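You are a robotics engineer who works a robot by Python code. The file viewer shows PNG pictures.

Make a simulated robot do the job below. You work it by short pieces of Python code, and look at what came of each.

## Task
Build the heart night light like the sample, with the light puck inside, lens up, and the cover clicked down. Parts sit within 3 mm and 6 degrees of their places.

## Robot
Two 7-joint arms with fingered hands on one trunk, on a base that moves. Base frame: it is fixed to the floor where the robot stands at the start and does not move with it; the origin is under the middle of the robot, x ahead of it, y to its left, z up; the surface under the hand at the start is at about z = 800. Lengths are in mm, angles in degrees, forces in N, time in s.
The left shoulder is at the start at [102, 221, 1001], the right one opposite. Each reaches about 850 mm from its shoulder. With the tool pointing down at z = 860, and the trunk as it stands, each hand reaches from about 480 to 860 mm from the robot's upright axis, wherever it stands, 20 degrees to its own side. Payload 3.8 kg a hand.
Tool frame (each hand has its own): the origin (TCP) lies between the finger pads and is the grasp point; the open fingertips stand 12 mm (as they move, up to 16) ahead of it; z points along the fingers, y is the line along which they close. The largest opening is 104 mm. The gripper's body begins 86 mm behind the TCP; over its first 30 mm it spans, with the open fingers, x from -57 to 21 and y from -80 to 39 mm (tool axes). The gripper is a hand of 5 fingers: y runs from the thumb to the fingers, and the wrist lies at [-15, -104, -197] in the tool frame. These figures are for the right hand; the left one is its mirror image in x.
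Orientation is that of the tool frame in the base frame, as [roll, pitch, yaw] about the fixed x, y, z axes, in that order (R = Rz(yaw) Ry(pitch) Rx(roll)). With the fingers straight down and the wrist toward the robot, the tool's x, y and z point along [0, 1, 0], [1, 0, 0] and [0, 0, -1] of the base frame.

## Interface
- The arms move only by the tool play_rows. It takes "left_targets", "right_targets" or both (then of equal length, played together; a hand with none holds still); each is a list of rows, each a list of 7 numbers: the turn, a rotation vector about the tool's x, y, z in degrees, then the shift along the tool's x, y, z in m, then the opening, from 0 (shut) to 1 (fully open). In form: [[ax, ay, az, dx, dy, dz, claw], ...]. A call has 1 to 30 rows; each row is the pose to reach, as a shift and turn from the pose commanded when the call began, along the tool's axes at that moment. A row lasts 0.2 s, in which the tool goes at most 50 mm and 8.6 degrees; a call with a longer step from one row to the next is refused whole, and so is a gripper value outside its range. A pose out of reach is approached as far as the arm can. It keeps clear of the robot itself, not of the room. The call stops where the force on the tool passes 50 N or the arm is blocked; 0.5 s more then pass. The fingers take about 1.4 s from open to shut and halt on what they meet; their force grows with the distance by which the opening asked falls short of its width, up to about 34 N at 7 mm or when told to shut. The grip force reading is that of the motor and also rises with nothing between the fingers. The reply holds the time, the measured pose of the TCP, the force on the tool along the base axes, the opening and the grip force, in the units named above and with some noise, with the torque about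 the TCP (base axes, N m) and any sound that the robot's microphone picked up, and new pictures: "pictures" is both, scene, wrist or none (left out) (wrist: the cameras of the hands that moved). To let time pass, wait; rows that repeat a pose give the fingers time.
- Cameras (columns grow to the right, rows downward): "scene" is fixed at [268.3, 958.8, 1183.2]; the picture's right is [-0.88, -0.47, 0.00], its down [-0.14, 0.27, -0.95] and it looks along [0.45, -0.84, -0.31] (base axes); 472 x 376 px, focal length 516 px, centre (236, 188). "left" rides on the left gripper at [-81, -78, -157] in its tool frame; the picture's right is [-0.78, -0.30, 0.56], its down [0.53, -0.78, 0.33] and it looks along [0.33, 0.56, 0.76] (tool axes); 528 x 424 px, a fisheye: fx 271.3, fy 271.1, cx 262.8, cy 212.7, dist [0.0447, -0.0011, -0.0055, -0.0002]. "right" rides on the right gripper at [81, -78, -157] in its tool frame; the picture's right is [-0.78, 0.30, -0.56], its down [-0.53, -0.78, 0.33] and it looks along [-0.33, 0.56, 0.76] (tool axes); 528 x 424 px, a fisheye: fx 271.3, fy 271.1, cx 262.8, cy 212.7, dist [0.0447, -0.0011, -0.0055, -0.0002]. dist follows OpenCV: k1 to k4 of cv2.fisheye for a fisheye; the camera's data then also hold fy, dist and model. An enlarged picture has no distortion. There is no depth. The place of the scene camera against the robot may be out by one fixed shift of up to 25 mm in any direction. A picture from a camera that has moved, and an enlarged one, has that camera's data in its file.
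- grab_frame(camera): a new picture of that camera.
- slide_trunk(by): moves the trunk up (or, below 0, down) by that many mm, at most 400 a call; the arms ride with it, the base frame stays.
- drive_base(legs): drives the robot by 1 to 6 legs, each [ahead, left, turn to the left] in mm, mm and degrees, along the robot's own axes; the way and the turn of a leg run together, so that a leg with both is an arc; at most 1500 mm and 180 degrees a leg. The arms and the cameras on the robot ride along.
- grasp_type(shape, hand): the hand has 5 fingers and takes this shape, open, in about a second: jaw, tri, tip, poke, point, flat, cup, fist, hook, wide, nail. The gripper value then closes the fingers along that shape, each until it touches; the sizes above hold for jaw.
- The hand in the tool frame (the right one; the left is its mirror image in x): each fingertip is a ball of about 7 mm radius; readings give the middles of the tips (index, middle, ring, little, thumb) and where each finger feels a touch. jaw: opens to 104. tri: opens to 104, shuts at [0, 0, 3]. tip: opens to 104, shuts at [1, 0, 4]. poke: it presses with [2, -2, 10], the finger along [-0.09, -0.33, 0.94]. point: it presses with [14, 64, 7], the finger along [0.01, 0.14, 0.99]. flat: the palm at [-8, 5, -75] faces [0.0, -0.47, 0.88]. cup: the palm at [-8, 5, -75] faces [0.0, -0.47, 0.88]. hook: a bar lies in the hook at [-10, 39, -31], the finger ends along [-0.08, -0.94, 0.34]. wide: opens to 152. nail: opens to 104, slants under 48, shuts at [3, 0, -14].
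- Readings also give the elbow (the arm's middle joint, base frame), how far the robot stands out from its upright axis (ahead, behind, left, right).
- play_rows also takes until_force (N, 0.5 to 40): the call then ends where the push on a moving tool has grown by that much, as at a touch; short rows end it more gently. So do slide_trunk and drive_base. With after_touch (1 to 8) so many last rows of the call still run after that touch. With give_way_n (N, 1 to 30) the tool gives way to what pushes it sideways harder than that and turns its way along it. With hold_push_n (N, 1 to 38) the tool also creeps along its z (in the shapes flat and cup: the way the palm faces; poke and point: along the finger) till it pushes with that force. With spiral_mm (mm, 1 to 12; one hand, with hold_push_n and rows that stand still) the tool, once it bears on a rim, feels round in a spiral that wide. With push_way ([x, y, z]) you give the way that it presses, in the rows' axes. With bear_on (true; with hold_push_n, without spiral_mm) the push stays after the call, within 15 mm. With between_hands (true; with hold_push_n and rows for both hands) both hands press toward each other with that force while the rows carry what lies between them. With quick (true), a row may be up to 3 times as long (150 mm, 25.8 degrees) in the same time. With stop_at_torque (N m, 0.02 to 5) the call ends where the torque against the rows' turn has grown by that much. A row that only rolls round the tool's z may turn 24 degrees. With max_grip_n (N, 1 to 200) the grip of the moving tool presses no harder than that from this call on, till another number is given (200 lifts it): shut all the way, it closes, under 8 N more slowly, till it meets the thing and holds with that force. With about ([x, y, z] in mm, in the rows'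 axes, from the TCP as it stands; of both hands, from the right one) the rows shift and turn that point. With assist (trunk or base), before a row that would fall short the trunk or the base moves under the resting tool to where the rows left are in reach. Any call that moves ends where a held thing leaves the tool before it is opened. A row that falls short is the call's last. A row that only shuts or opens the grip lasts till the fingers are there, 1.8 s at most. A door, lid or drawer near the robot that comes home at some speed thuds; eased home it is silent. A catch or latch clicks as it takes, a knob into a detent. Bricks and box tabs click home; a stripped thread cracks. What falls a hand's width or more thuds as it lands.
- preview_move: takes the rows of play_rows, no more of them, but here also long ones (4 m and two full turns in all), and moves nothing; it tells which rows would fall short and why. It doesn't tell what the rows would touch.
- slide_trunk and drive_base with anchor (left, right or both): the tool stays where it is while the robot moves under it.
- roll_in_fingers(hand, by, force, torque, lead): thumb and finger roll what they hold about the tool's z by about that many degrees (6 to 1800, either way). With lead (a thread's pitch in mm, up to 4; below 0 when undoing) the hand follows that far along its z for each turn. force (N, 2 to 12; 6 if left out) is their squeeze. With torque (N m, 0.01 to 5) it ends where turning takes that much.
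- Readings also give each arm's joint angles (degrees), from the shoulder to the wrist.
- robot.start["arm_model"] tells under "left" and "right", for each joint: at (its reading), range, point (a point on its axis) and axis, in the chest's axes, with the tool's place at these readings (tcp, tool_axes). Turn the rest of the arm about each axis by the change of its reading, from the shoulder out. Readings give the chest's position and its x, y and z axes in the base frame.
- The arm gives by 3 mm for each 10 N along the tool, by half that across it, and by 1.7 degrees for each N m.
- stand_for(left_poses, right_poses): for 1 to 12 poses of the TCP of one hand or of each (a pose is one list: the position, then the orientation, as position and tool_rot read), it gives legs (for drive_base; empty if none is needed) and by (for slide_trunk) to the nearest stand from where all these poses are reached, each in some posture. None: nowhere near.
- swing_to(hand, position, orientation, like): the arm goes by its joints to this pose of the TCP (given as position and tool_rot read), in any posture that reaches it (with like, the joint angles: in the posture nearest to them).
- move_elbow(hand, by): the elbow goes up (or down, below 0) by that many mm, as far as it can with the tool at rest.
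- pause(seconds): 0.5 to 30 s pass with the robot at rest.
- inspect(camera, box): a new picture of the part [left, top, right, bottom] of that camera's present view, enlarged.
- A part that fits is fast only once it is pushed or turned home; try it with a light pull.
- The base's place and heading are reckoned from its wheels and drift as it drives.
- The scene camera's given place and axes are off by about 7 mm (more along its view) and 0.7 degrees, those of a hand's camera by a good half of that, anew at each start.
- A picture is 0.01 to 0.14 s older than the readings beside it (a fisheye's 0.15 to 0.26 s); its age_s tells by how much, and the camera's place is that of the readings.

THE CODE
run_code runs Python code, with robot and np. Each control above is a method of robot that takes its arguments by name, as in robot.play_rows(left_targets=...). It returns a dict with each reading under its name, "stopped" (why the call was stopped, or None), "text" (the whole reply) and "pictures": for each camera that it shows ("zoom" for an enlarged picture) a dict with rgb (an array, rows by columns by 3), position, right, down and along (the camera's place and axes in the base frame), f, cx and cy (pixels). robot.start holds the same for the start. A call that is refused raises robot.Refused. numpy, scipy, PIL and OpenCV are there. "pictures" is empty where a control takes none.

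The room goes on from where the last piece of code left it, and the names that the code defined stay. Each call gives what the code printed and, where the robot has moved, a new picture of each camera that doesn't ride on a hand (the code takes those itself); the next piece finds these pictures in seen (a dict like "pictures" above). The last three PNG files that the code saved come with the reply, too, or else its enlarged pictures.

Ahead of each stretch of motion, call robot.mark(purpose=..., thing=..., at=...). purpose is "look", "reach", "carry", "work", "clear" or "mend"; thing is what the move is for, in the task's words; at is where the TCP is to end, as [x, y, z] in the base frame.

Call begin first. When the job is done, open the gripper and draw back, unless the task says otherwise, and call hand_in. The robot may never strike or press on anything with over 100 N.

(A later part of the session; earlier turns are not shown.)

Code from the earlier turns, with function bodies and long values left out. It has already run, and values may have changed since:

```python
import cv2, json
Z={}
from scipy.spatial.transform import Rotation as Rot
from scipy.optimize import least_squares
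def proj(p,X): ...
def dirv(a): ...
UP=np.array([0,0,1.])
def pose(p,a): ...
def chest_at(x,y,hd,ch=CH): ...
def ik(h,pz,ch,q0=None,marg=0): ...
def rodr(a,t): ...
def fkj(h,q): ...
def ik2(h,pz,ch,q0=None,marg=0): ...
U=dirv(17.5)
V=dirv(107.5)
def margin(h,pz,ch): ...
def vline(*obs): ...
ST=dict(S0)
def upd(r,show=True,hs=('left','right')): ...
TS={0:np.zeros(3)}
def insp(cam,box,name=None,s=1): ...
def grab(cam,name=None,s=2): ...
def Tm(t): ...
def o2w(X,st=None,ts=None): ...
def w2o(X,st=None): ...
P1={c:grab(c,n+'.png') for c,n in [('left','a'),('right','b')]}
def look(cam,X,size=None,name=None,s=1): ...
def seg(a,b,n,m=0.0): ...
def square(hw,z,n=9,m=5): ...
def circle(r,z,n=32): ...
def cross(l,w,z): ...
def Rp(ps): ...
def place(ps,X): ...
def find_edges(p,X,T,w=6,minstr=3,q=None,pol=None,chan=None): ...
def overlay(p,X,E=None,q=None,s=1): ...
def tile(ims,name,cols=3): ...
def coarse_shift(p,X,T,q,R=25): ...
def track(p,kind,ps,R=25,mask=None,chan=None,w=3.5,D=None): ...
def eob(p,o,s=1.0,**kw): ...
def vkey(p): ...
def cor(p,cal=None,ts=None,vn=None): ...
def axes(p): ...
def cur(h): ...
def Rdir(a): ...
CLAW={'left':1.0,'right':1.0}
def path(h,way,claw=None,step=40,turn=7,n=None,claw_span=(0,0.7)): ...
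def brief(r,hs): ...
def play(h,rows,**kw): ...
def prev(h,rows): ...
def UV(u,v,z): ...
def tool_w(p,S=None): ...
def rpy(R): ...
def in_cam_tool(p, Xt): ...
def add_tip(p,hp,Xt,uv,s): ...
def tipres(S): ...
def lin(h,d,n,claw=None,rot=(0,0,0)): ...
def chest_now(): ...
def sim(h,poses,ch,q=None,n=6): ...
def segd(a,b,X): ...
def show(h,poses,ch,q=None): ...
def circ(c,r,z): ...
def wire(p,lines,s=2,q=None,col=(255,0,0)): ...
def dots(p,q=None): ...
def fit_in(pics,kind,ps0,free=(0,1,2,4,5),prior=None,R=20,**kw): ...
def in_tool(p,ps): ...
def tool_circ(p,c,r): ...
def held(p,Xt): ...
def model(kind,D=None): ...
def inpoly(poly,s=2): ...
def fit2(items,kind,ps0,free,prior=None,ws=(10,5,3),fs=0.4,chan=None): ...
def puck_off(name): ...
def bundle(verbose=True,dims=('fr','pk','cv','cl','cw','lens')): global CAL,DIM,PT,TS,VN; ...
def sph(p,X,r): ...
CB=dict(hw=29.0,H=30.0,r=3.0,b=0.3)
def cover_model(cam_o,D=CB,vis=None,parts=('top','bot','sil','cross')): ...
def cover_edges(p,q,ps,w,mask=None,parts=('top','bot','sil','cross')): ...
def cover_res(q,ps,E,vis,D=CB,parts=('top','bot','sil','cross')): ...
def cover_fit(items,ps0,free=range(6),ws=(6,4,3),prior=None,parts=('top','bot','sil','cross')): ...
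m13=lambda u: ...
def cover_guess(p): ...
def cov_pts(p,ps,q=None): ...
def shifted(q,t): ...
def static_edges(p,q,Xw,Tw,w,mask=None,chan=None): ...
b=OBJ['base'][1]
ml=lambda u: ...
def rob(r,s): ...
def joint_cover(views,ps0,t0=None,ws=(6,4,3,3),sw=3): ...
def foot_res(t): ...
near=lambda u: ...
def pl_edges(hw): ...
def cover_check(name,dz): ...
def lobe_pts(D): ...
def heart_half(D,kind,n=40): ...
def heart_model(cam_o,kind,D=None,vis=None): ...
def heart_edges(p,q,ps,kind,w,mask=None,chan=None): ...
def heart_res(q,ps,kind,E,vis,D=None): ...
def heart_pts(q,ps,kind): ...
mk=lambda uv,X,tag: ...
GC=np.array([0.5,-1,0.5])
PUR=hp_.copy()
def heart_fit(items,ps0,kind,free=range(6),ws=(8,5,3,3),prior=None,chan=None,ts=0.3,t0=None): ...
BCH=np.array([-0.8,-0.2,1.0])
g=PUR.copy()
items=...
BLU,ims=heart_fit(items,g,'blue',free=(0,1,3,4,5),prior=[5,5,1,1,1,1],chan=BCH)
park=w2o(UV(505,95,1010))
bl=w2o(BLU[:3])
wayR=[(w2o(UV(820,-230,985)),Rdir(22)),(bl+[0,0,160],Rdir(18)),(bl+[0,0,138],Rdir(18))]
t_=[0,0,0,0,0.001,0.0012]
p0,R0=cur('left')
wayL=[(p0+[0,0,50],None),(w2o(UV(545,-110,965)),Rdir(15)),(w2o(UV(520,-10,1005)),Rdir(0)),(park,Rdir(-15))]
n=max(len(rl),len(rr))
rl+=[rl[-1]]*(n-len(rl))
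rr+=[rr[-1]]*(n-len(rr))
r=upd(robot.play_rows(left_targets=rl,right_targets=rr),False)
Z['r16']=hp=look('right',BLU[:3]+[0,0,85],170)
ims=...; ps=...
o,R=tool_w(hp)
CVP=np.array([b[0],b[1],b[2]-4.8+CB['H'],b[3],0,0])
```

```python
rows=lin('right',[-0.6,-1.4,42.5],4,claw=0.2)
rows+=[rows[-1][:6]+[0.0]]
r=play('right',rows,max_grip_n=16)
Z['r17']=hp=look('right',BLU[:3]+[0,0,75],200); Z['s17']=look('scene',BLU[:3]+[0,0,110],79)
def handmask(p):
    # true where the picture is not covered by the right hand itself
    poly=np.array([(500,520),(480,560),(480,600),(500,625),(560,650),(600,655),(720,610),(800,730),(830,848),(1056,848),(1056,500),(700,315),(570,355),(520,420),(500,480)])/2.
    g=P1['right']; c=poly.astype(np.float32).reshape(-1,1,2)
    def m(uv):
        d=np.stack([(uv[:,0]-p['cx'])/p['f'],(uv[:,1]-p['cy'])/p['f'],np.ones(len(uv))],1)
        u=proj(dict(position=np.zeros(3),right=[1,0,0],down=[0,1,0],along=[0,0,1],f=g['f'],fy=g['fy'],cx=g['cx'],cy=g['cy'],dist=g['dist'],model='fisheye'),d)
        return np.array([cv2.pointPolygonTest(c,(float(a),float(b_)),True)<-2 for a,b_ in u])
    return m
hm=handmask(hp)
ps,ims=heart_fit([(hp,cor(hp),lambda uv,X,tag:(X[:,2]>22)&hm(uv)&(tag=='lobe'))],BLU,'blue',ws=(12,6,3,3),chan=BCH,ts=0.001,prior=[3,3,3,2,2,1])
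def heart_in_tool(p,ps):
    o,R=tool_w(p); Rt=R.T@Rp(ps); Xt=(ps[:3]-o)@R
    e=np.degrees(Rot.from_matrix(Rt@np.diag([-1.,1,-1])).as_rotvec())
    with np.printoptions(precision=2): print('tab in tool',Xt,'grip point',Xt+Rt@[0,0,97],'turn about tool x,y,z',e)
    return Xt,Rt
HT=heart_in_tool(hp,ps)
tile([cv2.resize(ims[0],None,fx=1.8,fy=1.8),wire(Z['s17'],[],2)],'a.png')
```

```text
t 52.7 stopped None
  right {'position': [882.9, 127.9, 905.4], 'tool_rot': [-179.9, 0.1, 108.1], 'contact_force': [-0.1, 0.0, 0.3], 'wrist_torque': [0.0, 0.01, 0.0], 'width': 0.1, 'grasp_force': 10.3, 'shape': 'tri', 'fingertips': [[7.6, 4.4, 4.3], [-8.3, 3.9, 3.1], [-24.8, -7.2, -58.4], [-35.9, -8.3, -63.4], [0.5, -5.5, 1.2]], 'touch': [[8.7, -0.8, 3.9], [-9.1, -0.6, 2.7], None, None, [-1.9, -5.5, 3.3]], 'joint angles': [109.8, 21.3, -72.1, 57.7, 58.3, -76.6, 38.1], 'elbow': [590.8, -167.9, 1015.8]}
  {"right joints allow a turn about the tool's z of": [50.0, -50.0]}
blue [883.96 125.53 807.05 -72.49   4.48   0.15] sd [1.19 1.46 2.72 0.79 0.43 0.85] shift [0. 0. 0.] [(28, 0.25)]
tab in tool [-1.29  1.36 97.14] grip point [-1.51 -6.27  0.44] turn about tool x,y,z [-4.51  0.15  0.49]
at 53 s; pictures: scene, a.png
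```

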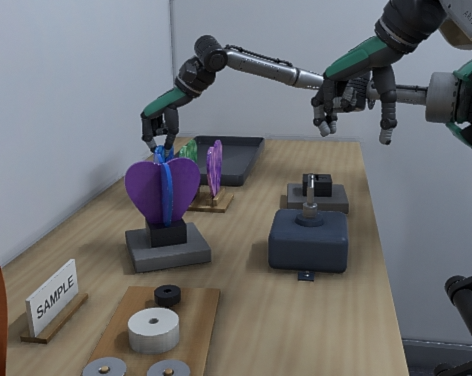

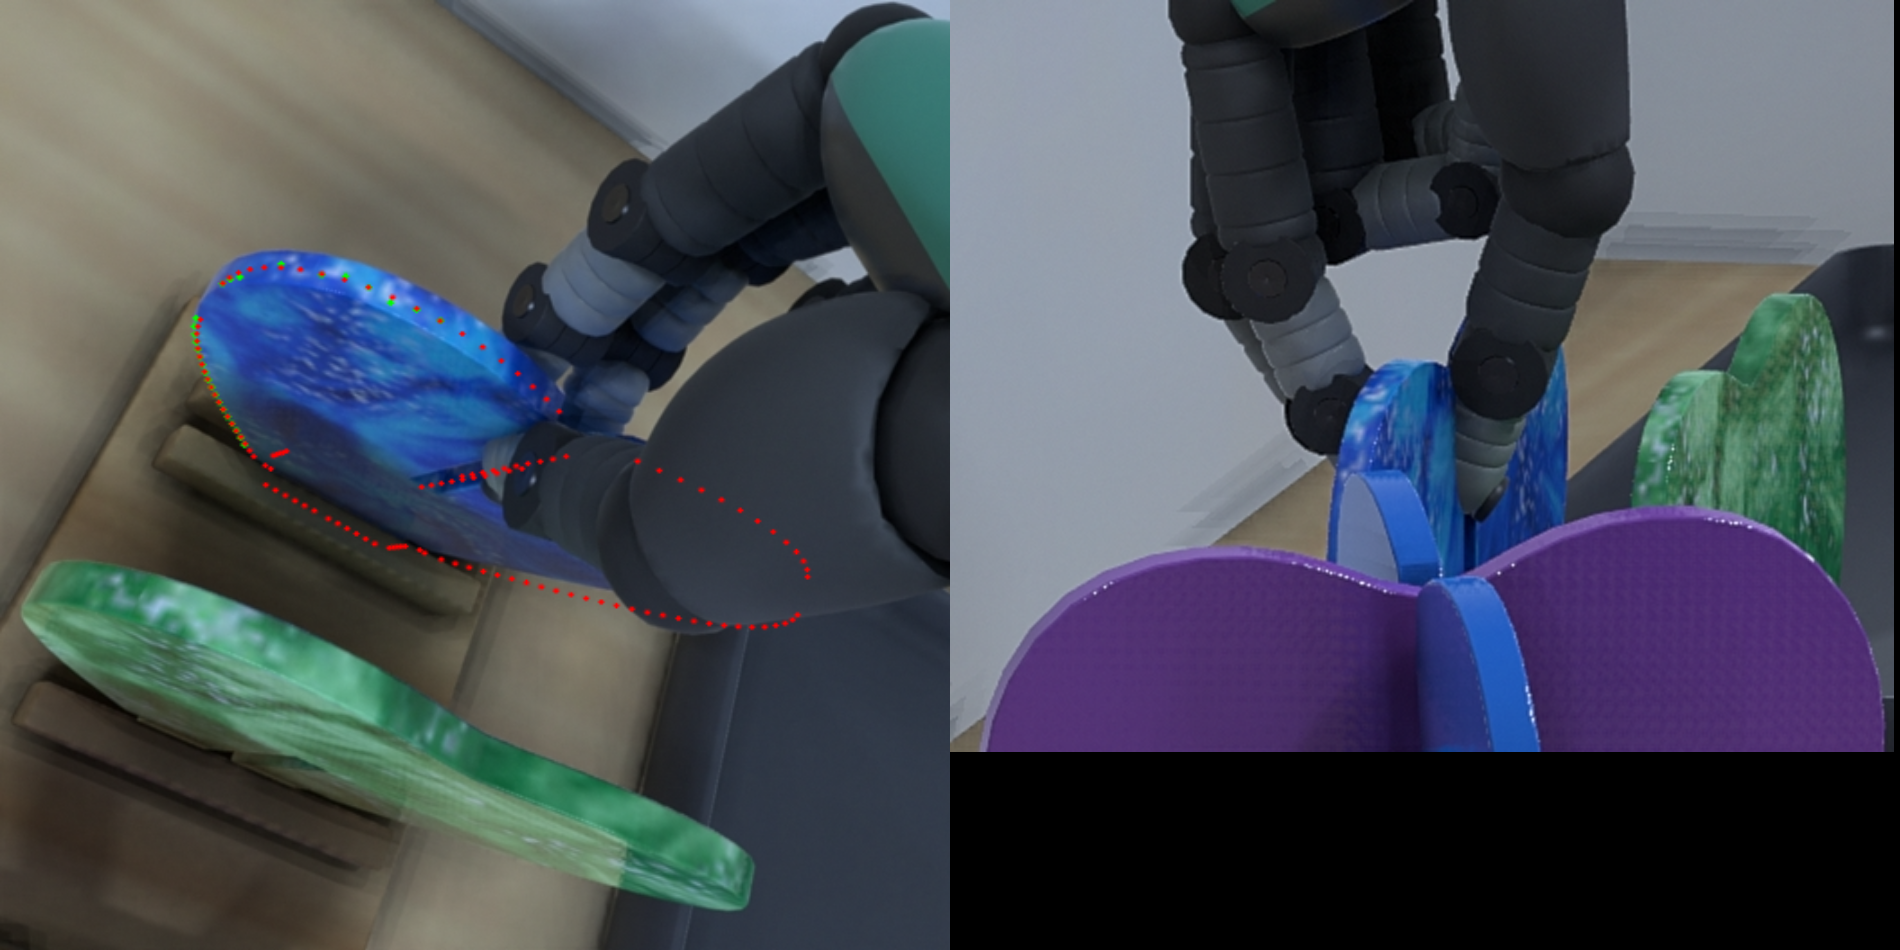

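```python
G=BLU[:3]+[0,0,95]
a=look('right',G,70); c_=look('left',G,50); s_=look('scene',G,40)
tile([cv2.resize(np.asarray(p['rgb']).astype(np.uint8),None,fx=1.25,fy=1.25,interpolation=cv2.INTER_CUBIC) for p in(a,c_,s_)],'a.png')
items=[(Z['s17'],cor(Z['s17']),lambda uv,X,tag:(tag=='lobe')&(X[:,2]>88)&((uv[:,0]<222)|(uv[:,0]>303))&(uv[:,1]<245)&~((uv[:,0]<212)&(uv[:,1]<230)&(uv[:,1]>195)))]
g=BLU.copy(); g[4]=2.6
ps,ims=heart_fit(items,g,'blue',free=(4,),ws=(6,3,3),chan=BCH,ts=0.001); tile([cv2.resize(ims[0],None,fx=2,fy=2)],'b.png')
```

```text
blue [885.06 127.26 808.48 -71.99   2.54   0.16] sd [0.07] shift [-0. -0.  0.] [(11, 0.29)]
at 53 s; pictures: a.png, b.png
```

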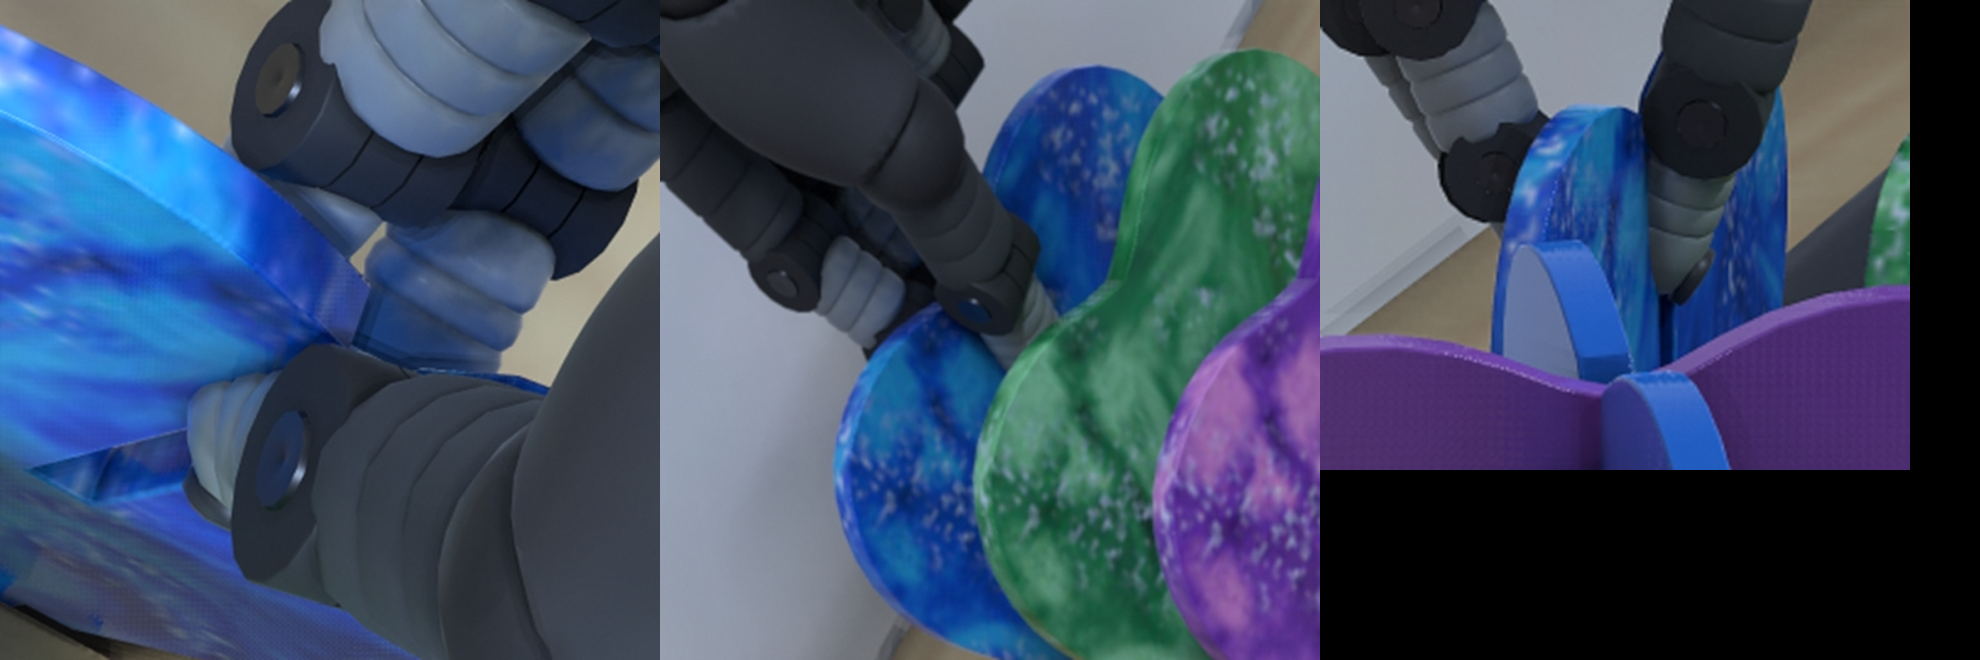

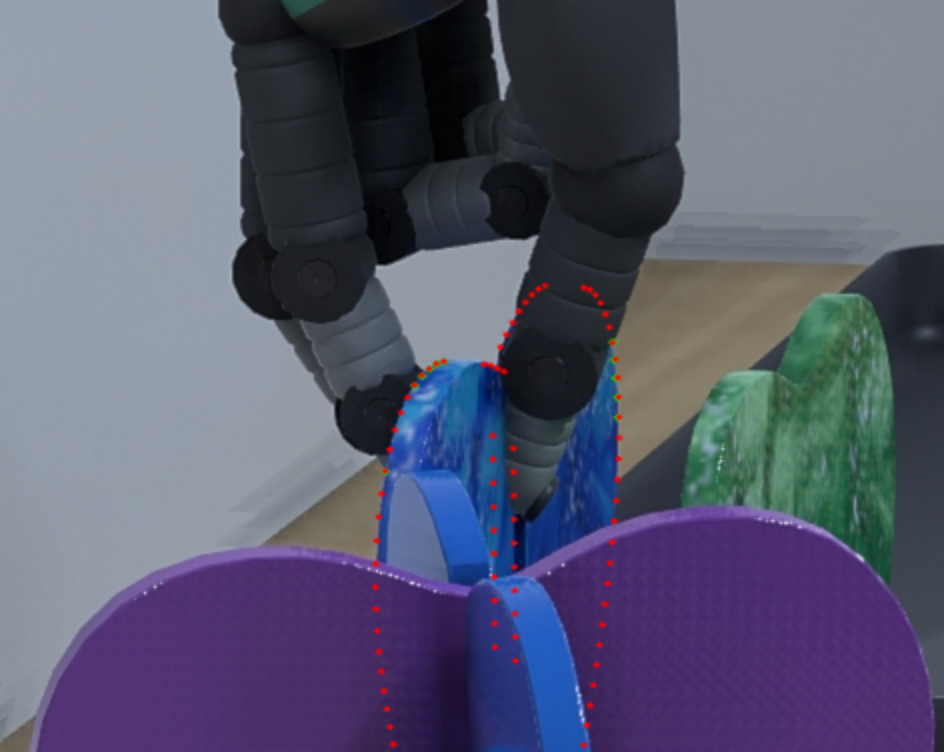

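```python
p0,R0=cur('right')
robot.mark(purpose='mend',thing='blue heart',at=[float(v) for v in p0+R0@[-20,0,0]])
r=play('right',[[0,0,0,0,0,0,0.07],[0,0,0,0,0,0,0.2]])
Z['r18']=hp=look('right',BLU[:3]+[0,0,75],200); Z['s18']=look('scene',BLU[:3]+[0,0,110],79)
tile([cv2.resize(overlay(hp,heart_pts(cor(hp),BLU,'blue')),None,fx=1.8,fy=1.8),overlay(Z['s18'],heart_pts(cor(Z['s18']),BLU,'blue'),s=2)],'a.png')
```

```text
t 54.6 stopped None
  right {'position': [883.5, 127.9, 905.7], 'tool_rot': [-179.9, 0.0, 108.1], 'contact_force': [2.5, 0.7, 0.2], 'mean force': [1.19, 0.31, -0.48], 'wrist_torque': [0.0, 0.01, 0.0], 'width': 24.4, 'grasp_force': 0.1, 'shape': 'tri', 'fingertips': [[8.6, 16.7, 3.6], [-8.5, 16.7, 4.0], [-24.7, -7.2, -54.7], [-36.1, -7.8, -61.8], [-0.2, -22.2, 2.9]], 'touch': [None, None, None, None, [-0.4, -19.4, 0.7]], 'joint angles': [109.9, 21.3, -72.1, 57.5, 58.3, -76.5, 38.1], 'elbow': [590.8, -167.9, 1015.8]}
  {"right joints allow a turn about the tool's z of": [50.0, -50.0]}
at 55 s; pictures: scene, a.png
```

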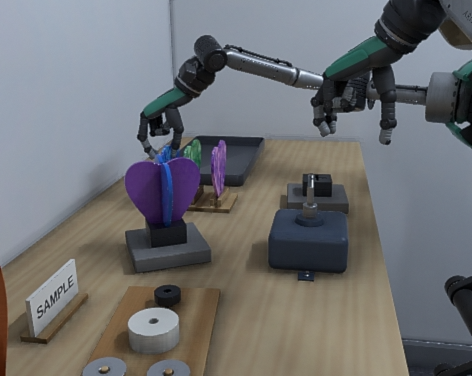

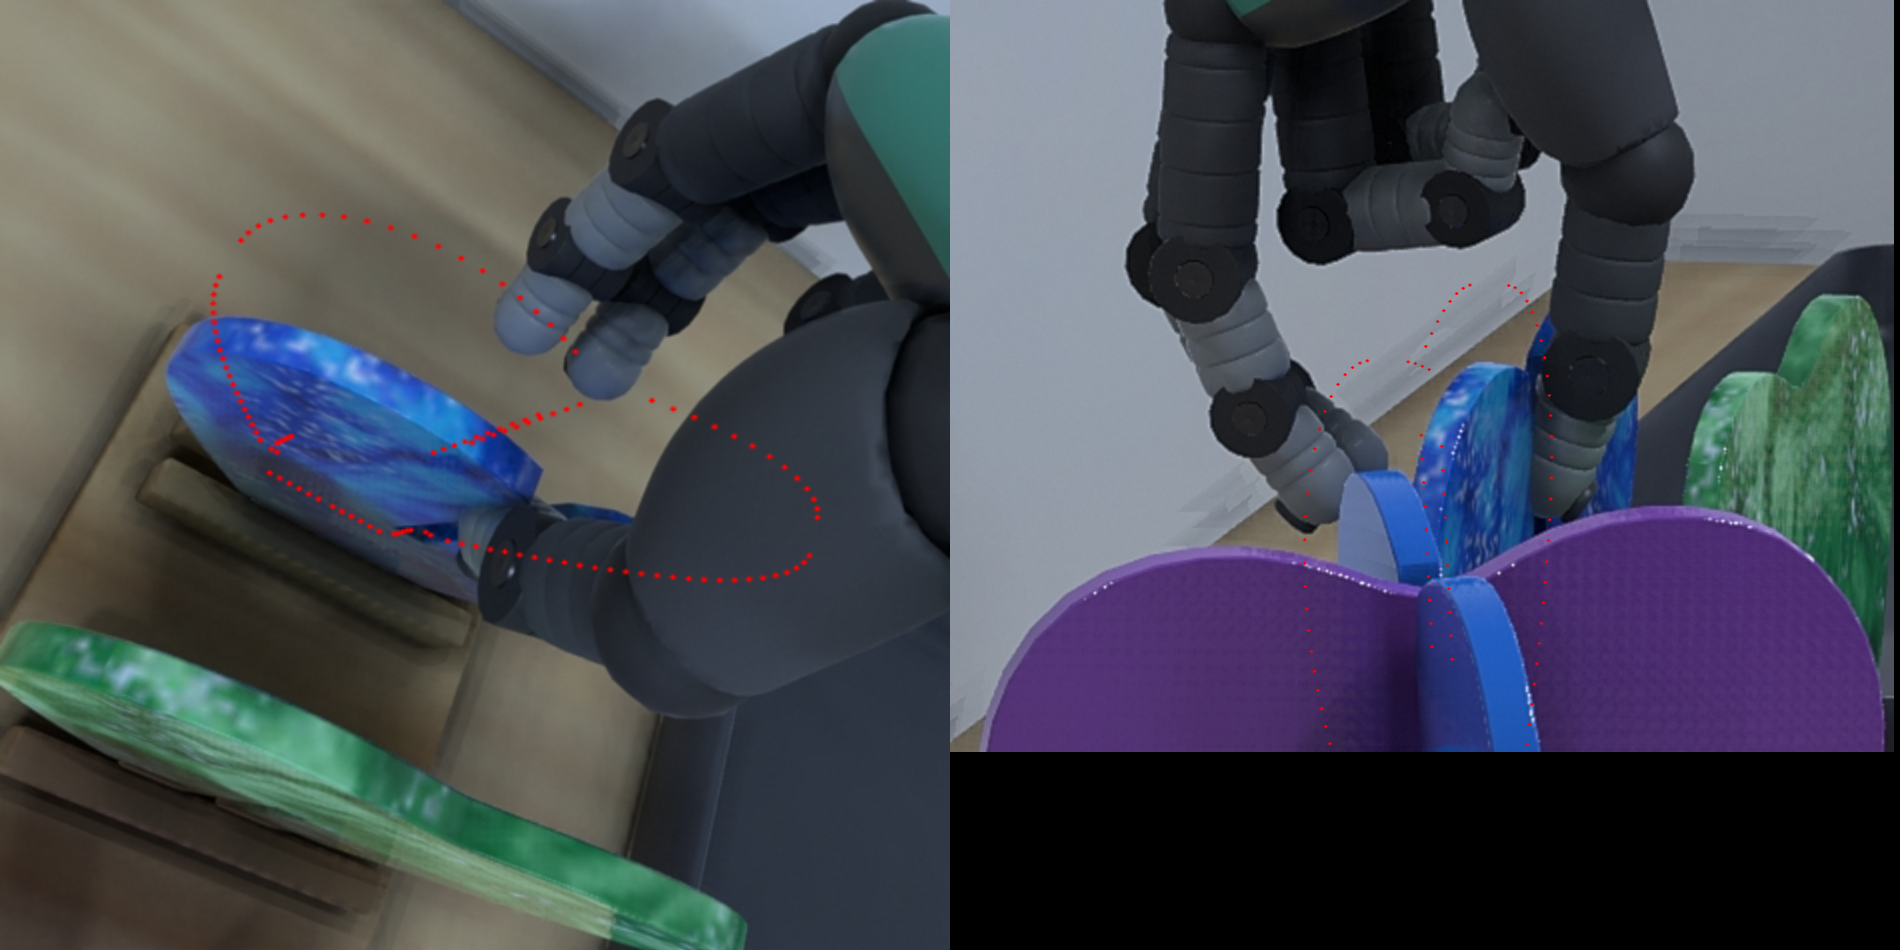

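```python
rows=[[0,0,0,0,y/1000,z/1000,0.2] for y,z in ((0,1.5),(0,3),(-0.3,4.2),(-0.7,5.4),(-1.2,6.5),(-1.2,6.5),(-1.2,6.5))]
r=play('right',rows)
Z['r19']=hp=look('right',BLU[:3]+[0,0,75],200); Z['s19']=look('scene',BLU[:3]+[0,0,110],79)
tile([cv2.resize(overlay(hp,heart_pts(cor(hp),BLU,'blue')[:1]),None,fx=1.8,fy=1.8),wire(Z['s19'],[],2)],'a.png')
```

```text
t 56.2 stopped None
  right {'position': [881.9, 127.2, 898.2], 'tool_rot': [-179.9, 0.1, 108.1], 'contact_force': [0.2, -0.7, 0.6], 'mean force': [-0.21, -0.59, 0.45], 'wrist_torque': [0.0, -0.05, -0.04], 'width': 20.3, 'grasp_force': 0.0, 'shape': 'tri', 'fingertips': [[8.6, 16.7, 3.6], [-8.5, 16.7, 4.0], [-24.7, -7.2, -54.7], [-36.1, -7.8, -61.8], [-0.1, -18.1, 3.1]], 'joint angles': [109.1, 21.7, -72.2, 58.4, 57.9, -76.2, 38.6], 'elbow': [592.3, -168.9, 1015.4]}
  {"right joints allow a turn about the tool's z of": [50.0, -60.0]}
at 56 s; pictures: scene, a.png
```

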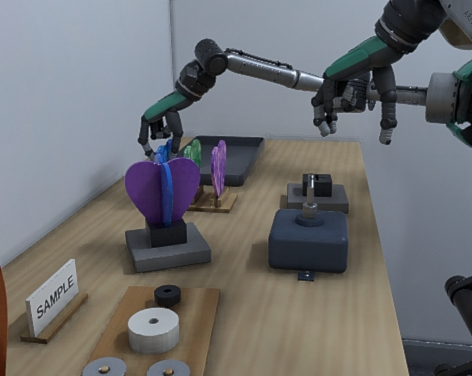

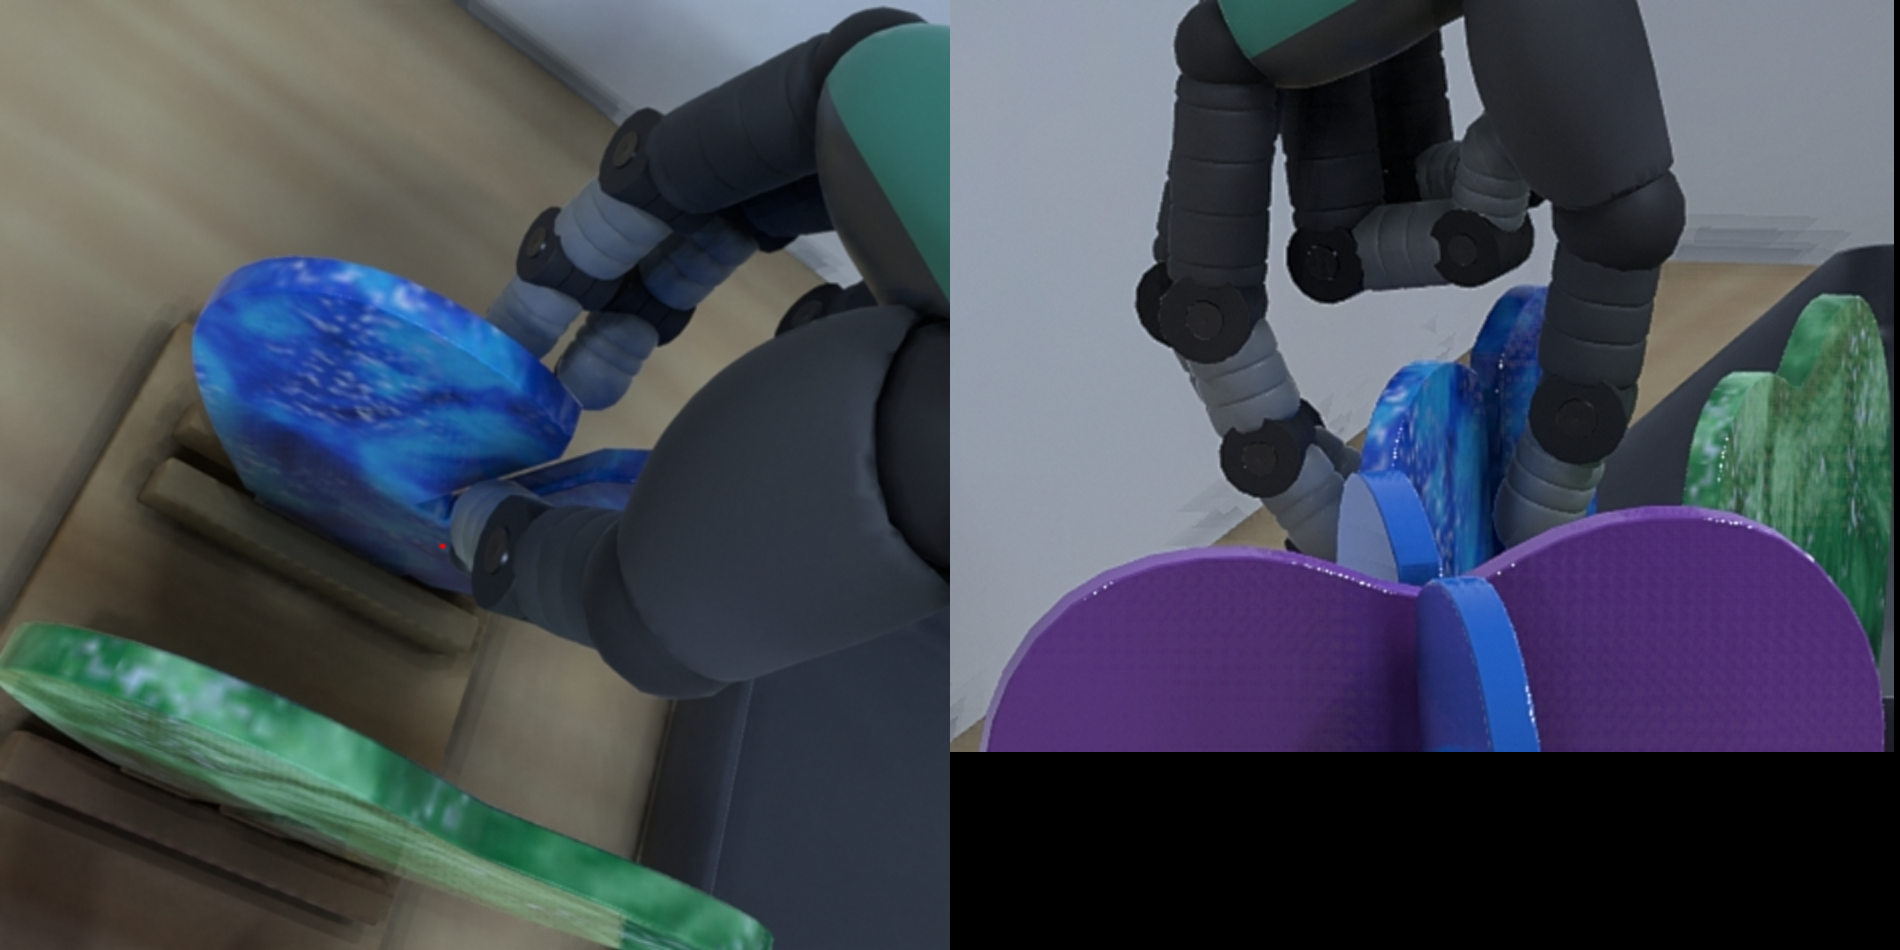

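```python
Z['l19']=look('left',[830,110,870],100); Z['s19b']=look('scene',[820,110,870],100)
g=PUR.copy(); g[:3]-=dirv(18)*8
# left camera's standing offset, from the seated cover
ql=cor(Z['l16']); pc,Es,e=cover_fit([(Z['l16'],ql,None)],CVP+[0.5,-2.5,0,0,0,0],free=(0,1,2),ws=(8,5,3,3),prior=[3,3,3,1,1,1]); TL=CVP[:3]-pc[:3]; print('left shift',TL,e)
PUR,ims1=heart_fit([(Z['l19'],shifted(cor(Z['l19']),TL),lambda uv,X,tag:X[:,2]>22),(Z['s19b'],cor(Z['s19b']),lambda uv,X,tag:(X[:,2]>22)&(tag=='lobe'))],g,'purple',free=(0,1,3,4,5),ws=(12,8,5,3,3),chan=GC,prior=[8,8,1,3,2,1],ts=0.5)
g=PUR.copy(); g[:3]+=dirv(PUR[3]+90)*110
hm=handmask(hp)
ps,ims=heart_fit([(hp,cor(hp),lambda uv,X,tag:(X[:,2]>22)&hm(uv)&(tag=='lobe')&(X[:,0]<-12))],g,'blue',free=(0,1,2),ws=(12,6,3,3),chan=BCH,ts=0.001,prior=[3,3,1,2,2,1])
HT=heart_in_tool(hp,ps); print(g)
tile(ims1+ims+[overlay(Z['s19'],heart_pts(cor(Z['s19']),g,'blue'))],'a.png',2)
```

```text
left shift [-0.1  1.5 -1.4] (0.26, [0.17, 0.13, 0.25])
purple [771.86  90.98 808.48 -72.13   0.05   0.15] sd [0.49 0.51 0.06 0.09 0.12] shift [-0.15 -0.06 -0.79  0.15  0.06  0.05] [(90, 0.34), (73, 0.14)]
blue [877.65 122.38 808.44 -72.13   0.05   0.15] sd [0.36 0.09 0.73] shift [-0.  0.  0.] [(32, 0.18)]
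tab in tool [-0.4  -6.28 90.74] grip point [-0.8  -6.42 -6.26] turn about tool x,y,z [-0.08  0.24  0.09]
[876.6 124.7 808.5 -72.1   0.1   0.2]
at 56 s; pictures: a.png
```

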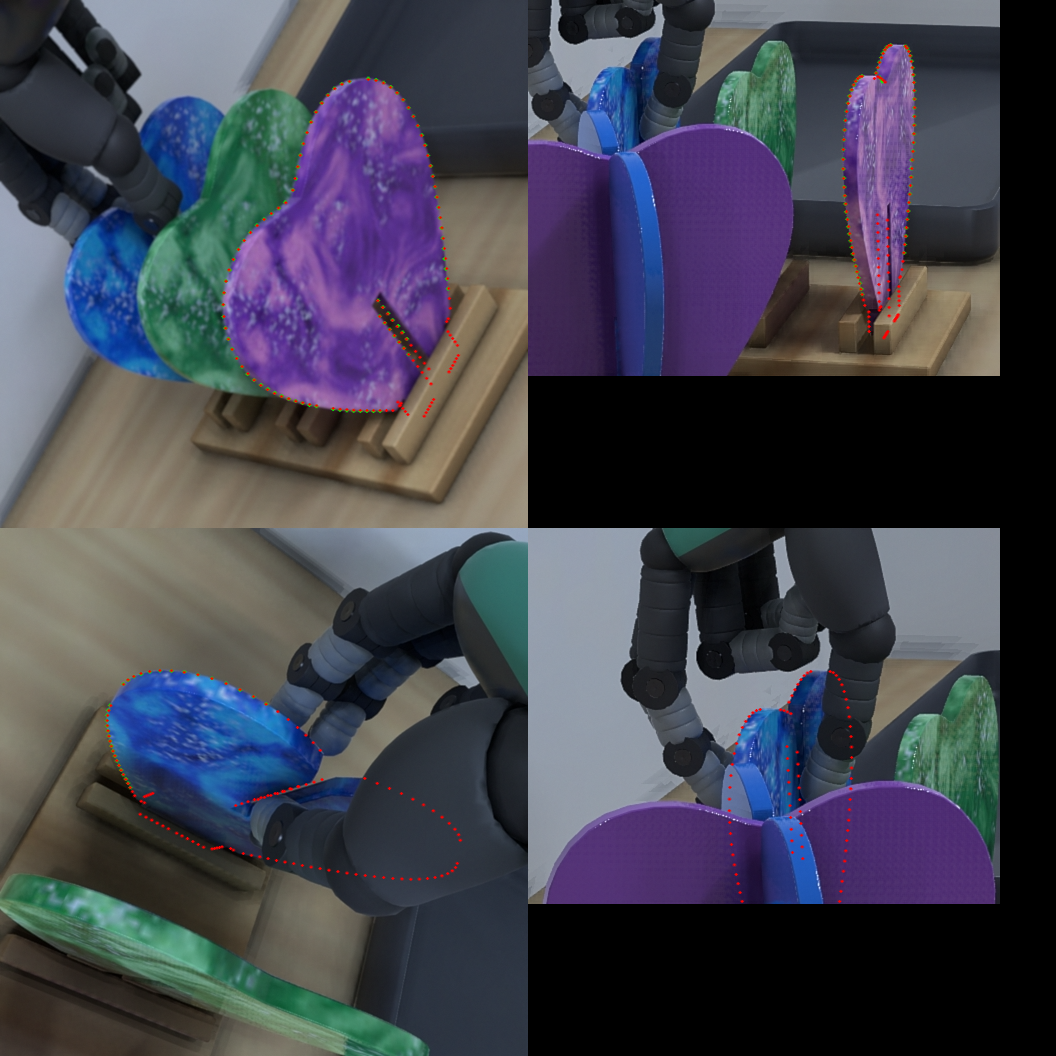

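```python
BLU=g.copy()
rows=[[0,0,0,x/1000,y/1000,z/1000,c] for x,y,z,c in ((-2,-4,-2,0.2),(-10,-6,-5,0.2),(-19,-6.2,-6.5,0.2),(-21.5,-6.2,-6.8,0.2),(-21.5,-6.2,-6.8,0.0))]
r=play('right',rows,max_grip_n=18)
Z['r20']=hp=look('right',BLU[:3]+[0,0,70],210); Z['s20']=look('scene',BLU[:3]+[0,0,110],79); hm=handmask(hp)
ps,ims=heart_fit([(hp,cor(hp),lambda uv,X,tag:(X[:,2]>22)&hm(uv)&(tag=='lobe')&(X[:,0]<0))],BLU,'blue',ws=(10,6,3,3),chan=BCH,ts=0.001,prior=[2,2,2,2,2,1])
HT=heart_in_tool(hp,ps)
tile([cv2.resize(ims[0],None,fx=1.8,fy=1.8),overlay(Z['s20'],heart_pts(cor(Z['s20']),BLU,'blue'),s=2)],'a.png')
```

```text
t 59.0 stopped None
  right {'position': [884.0, 105.3, 905.1], 'tool_rot': [-179.9, 0.1, 108.1], 'contact_force': [-0.5, -0.5, 0.3], 'wrist_torque': [-0.02, 0.0, 0.0], 'width': 0.0, 'grasp_force': 18.1, 'shape': 'tri', 'fingertips': [[10.1, 7.8, 4.6], [-8.9, 6.4, 3.6], [-25.1, -6.7, -62.6], [-36.1, -8.8, -66.9], [0.1, -8.0, 3.7]], 'touch': [[9.5, 1.8, 3.2], [-8.5, 2.5, 4.5], None, None, [-0.3, -4.3, 2.5]], 'joint angles': [108.8, 25.6, -71.2, 62.2, 58.4, -77.3, 37.9], 'elbow': [591.7, -187.0, 1014.0]}
  {"right joints allow a turn about the tool's z of": [60.0, -60.0]}
blue [875.99 123.88 808.16 -72.99  -1.43   0.66] sd [0.81 1.24 1.72 0.46 0.46 0.73] shift [0. 0. 0.] [(38, 0.14)]
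tab in tool [22.03 -0.27 97.25] grip point [20.74  2.05  0.29] turn about tool x,y,z [1.37 0.75 1.01]
at 59 s; pictures: scene, a.png
```

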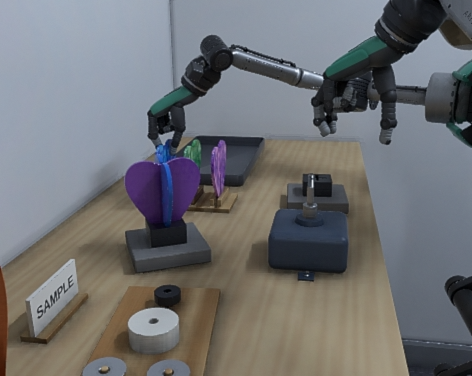

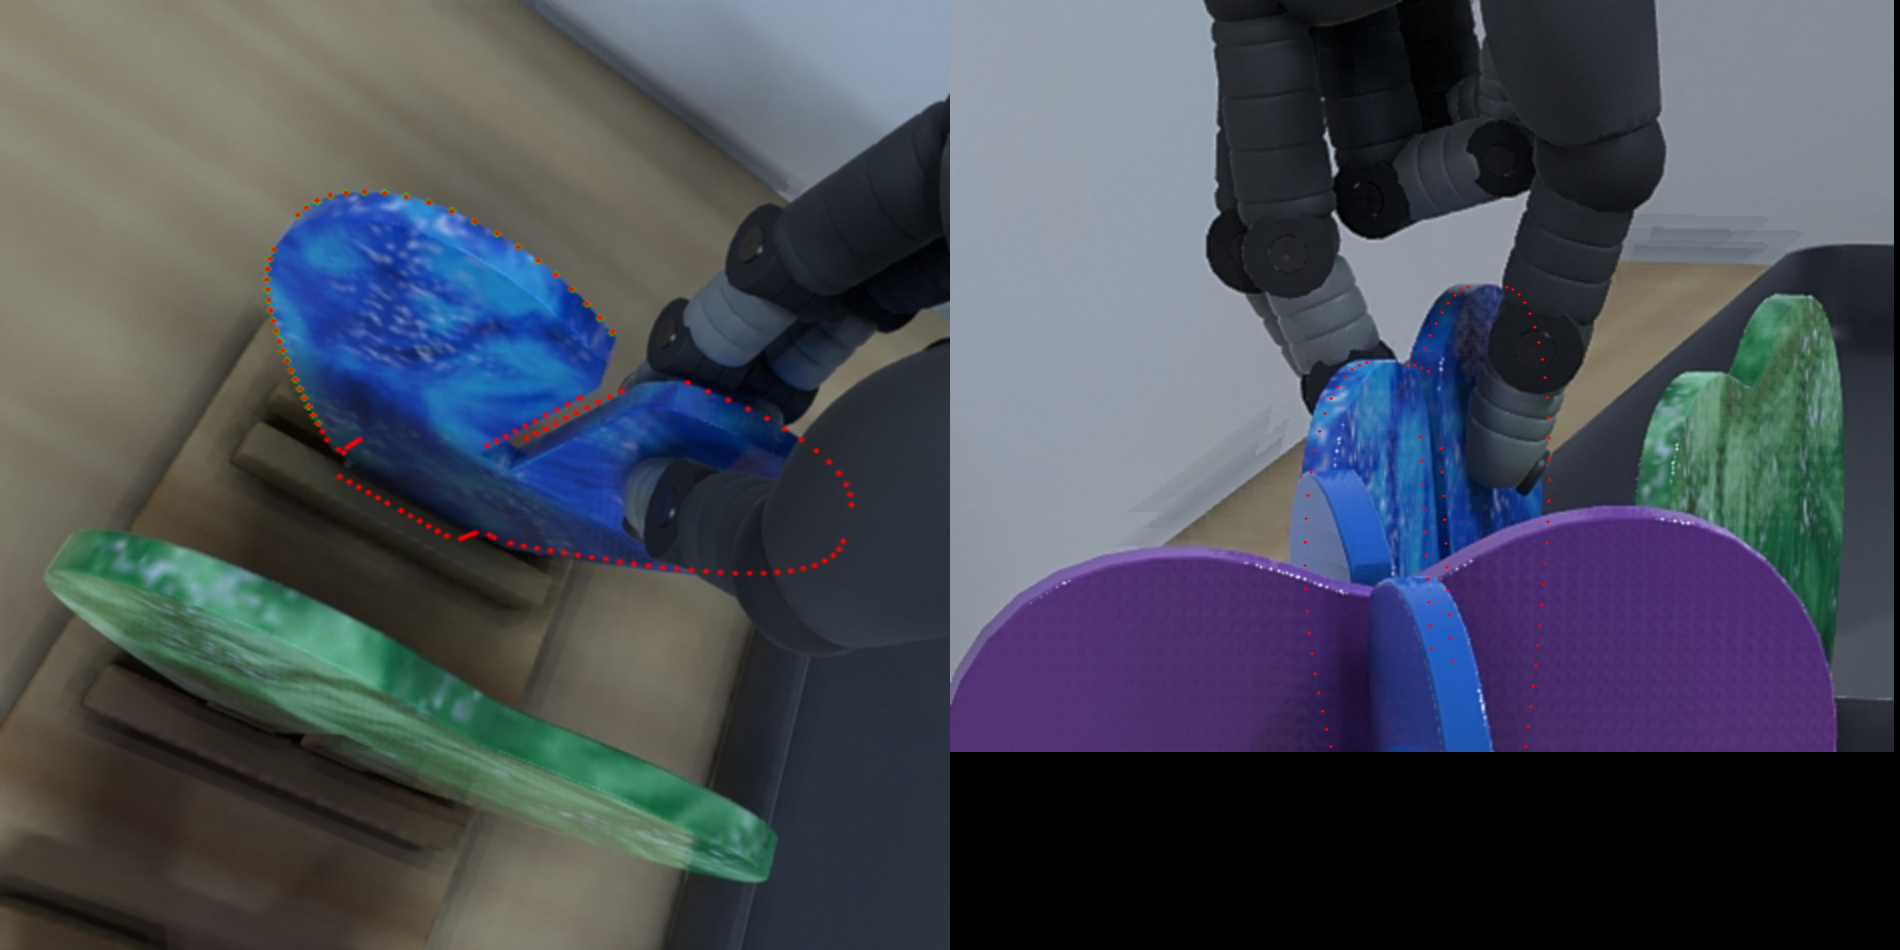

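```python
robot.mark(purpose='carry',thing='blue heart',at=[602.,-19.,938.])
def in_hand(name,HT,kind,chan,extra=None,size=210):
    p0=grab('right'); o,R=tool_w(p0); Rh=R@HT[1]; e=Rot.from_matrix(Rh).as_euler('xyz',degrees=True); g=np.array([*(o+R@HT[0]),e[2],e[0],e[1]])
    Z[name]=hp=look('right',place(g,np.array([0,0,70.])),size); hm=handmask(hp)
    ps,ims=heart_fit([(hp,cor(hp),lambda uv,X,tag:hm(uv)&(extra(X,tag) if extra else True))],g,kind,ws=(8,5,3,3),chan=chan,ts=0.001,prior=[2,2,2,2,2,1])
    return heart_in_tool(hp,ps),ps,ims[0]
ex=lambda X,tag:(X[:,2]>22)&(tag=='lobe')&((X[:,0]<0)|(X[:,2]<60))
HT0,_,im0=in_hand('r20b',HT,'blue',BCH,ex)
r=play('right',lin('right',[0,0,-11],2))
HT,ps,im=in_hand('r21',HT0,'blue',BCH,ex)
tile([im0,im,np.asarray(look('scene',[820,110,870],100)['rgb']).astype(np.uint8)],'a.png')
```

```text
blue [875.2  122.86 809.26 -73.43  -1.56   0.18] sd [0.34 0.95 1.17 0.23 0.45 0.63] shift [ 0.  0. -0.] [(42, 0.13)]
tab in tool [21.3  -1.34 96.16] grip point [20.8   1.22 -0.81] turn about tool x,y,z [1.51 0.28 1.46]
t 60.0 stopped None
  right {'position': [884.6, 103.9, 916.6], 'tool_rot': [-179.9, 0.1, 108.1], 'contact_force': [-0.4, 0.6, -0.2], 'wrist_torque': [-0.03, -0.03, 0.01], 'width': 0.3, 'grasp_force': 18.4, 'shape': 'tri', 'fingertips': [[8.7, 6.7, 4.5], [-8.9, 6.4, 3.6], [-25.1, -4.8, -65.3], [-37.2, -4.9, -70.0], [0.1, -8.0, 3.7]], 'touch': [[8.7, 2.5, 4.1], [-8.5, 1.7, 4.1], None, None, [0.3, -2.9, 3.0]], 'joint angles': [109.8, 25.1, -70.6, 61.4, 58.7, -78.2, 37.3], 'elbow': [591.2, -187.5, 1016.7]}
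  {"right joints allow a turn about the tool's z of": [50.0, -60.0]}
blue [875.62 122.77 819.81 -72.33  -1.57   0.04] sd [0.36 0.94 1.18 0.23 0.44 0.63] shift [0. 0. 0.] [(42, 0.13)]
tab in tool [21.38 -1.56 96.24] grip point [21.24  0.98 -0.73] turn about tool x,y,z [1.5  0.07 0.37]
at 60 s; pictures: scene, a.png
```

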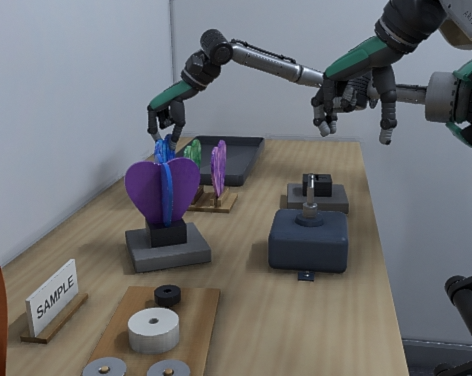

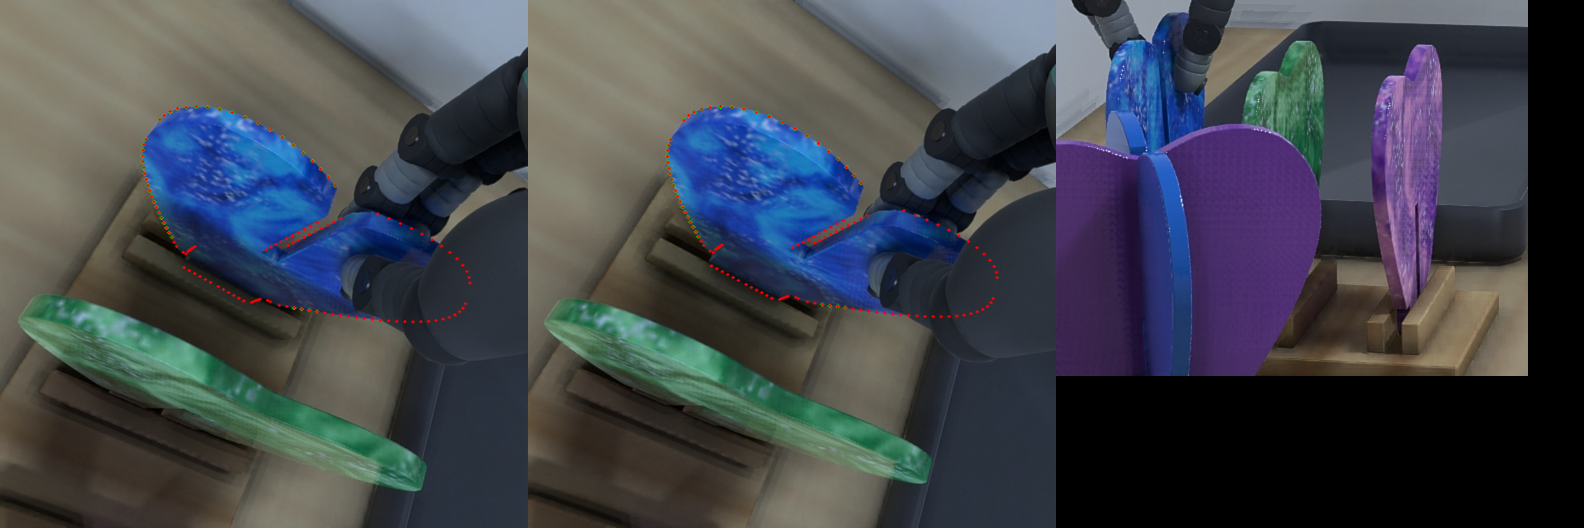

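```python
p0,R0=cur('right'); Rt=Rdir(b[3]-TS[2][2]+0.3)
CT=w2o(CVP[:3]); tgt=CT+[0,0,14]-Rt@HT[0]
v0=o2w(p0)@V; u0=o2w(p0)@U
way=[(p0+[0,0,70],None),(w2o(UV(u0-8,v0,1026)),None),(w2o(UV(815,v0-6,1046)),Rdir(19)),(w2o(UV(730,v0-16,1042)),Rdir(21)),(w2o(UV(620,v0-30,1008)),Rt),(tgt+[0,0,12],Rt),(tgt,Rt)]
rows=path('right',way,step=32); prev('right',rows)
print(np.array([[ o2w(p0+R0@np.array(r[3:6])*1000)@a for a in(U,V,UP)] for r in rows]))
r=play('right',rows)
HT,ps,im=in_hand('r22',HT,'blue',BCH,lambda X,tag:(tag!='slot')&((X[:,0]<0)|(X[:,2]<60)))
Z['l22']=look('left',CVP[:3]+[0,0,45],130); Z['s22']=look('scene',CVP[:3]+[0,0,50],110)
tile([im,overlay(Z['l22'],heart_pts(cor(Z['l22']),ps,'blue')),overlay(Z['s22'],heart_pts(cor(Z['s22']),ps,'blue'))],'a.png')
```

```text
16 rows; every row is in reach
right fingertips at the last pose, as now bent (base frame): [[606.0, -6.0, 962.0], [613.0, -22.0, 962.0], [608.0, -42.0, 1031.0], [613.0, -53.0, 1036.0], [596.0, -20.0, 963.0]]
[[ 873.7 -168.2  929. ]
 [ 873.7 -168.2  957. ]
 [ 873.7 -168.2  988. ]
 [ 868.8 -168.2 1018.6]
 [ 847.  -170.2 1038.8]
 [ 817.2 -173.9 1046. ]
 [ 786.3 -177.5 1045.4]
 [ 755.5 -181.1 1043.8]
 [ 724.8 -184.8 1041.5]
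 [ 694.6 -189.1 1035.7]
 [ 665.3 -193.3 1026.3]
 [ 636.6 -196.8 1015. ]
 [ 607.8 -198.8 1003.4]
 [ 579.3 -199.4  991.3]
 [ 569.6 -199.5  974.6]
 [ 569.6 -199.5  966.9]]
t 63.6 stopped None
  right {'position': [603.1, -15.4, 966.3], 'tool_rot': [180.0, 0.2, 112.3], 'contact_force': [0.1, 0.1, -0.5], 'wrist_torque': [0.01, 0.01, -0.02], 'width': 0.3, 'grasp_force': 18.2, 'shape': 'tri', 'fingertips': [[8.7, 6.7, 4.5], [-8.9, 6.4, 3.6], [-25.1, -4.8, -65.3], [-37.2, -4.9, -70.0], [0.1, -8.0, 3.7]], 'touch': [[9.0, 2.9, 3.9], [-9.4, 3.3, 4.4], None, None, [-0.6, -2.8, 3.0]], 'joint angles': [109.8, 61.7, -57.3, 134.7, 78.7, -101.1, 66.3], 'elbow': [538.9, -367.2, 1026.3]}
  {"right joints allow a turn about the tool's z of": [130.0, -220.0]}
blue [592.54   0.26 868.92 -67.95  -2.1   -0.25] sd [0.29 0.28 0.83 0.16 0.21 0.23] shift [ 0.  0. -0.] [(69, 0.22)]
tab in tool [21.39 -3.2  95.37] grip point [21.32  0.61 -1.55] turn about tool x,y,z [2.25 0.04 0.21]
at 64 s; pictures: scene, a.png
```

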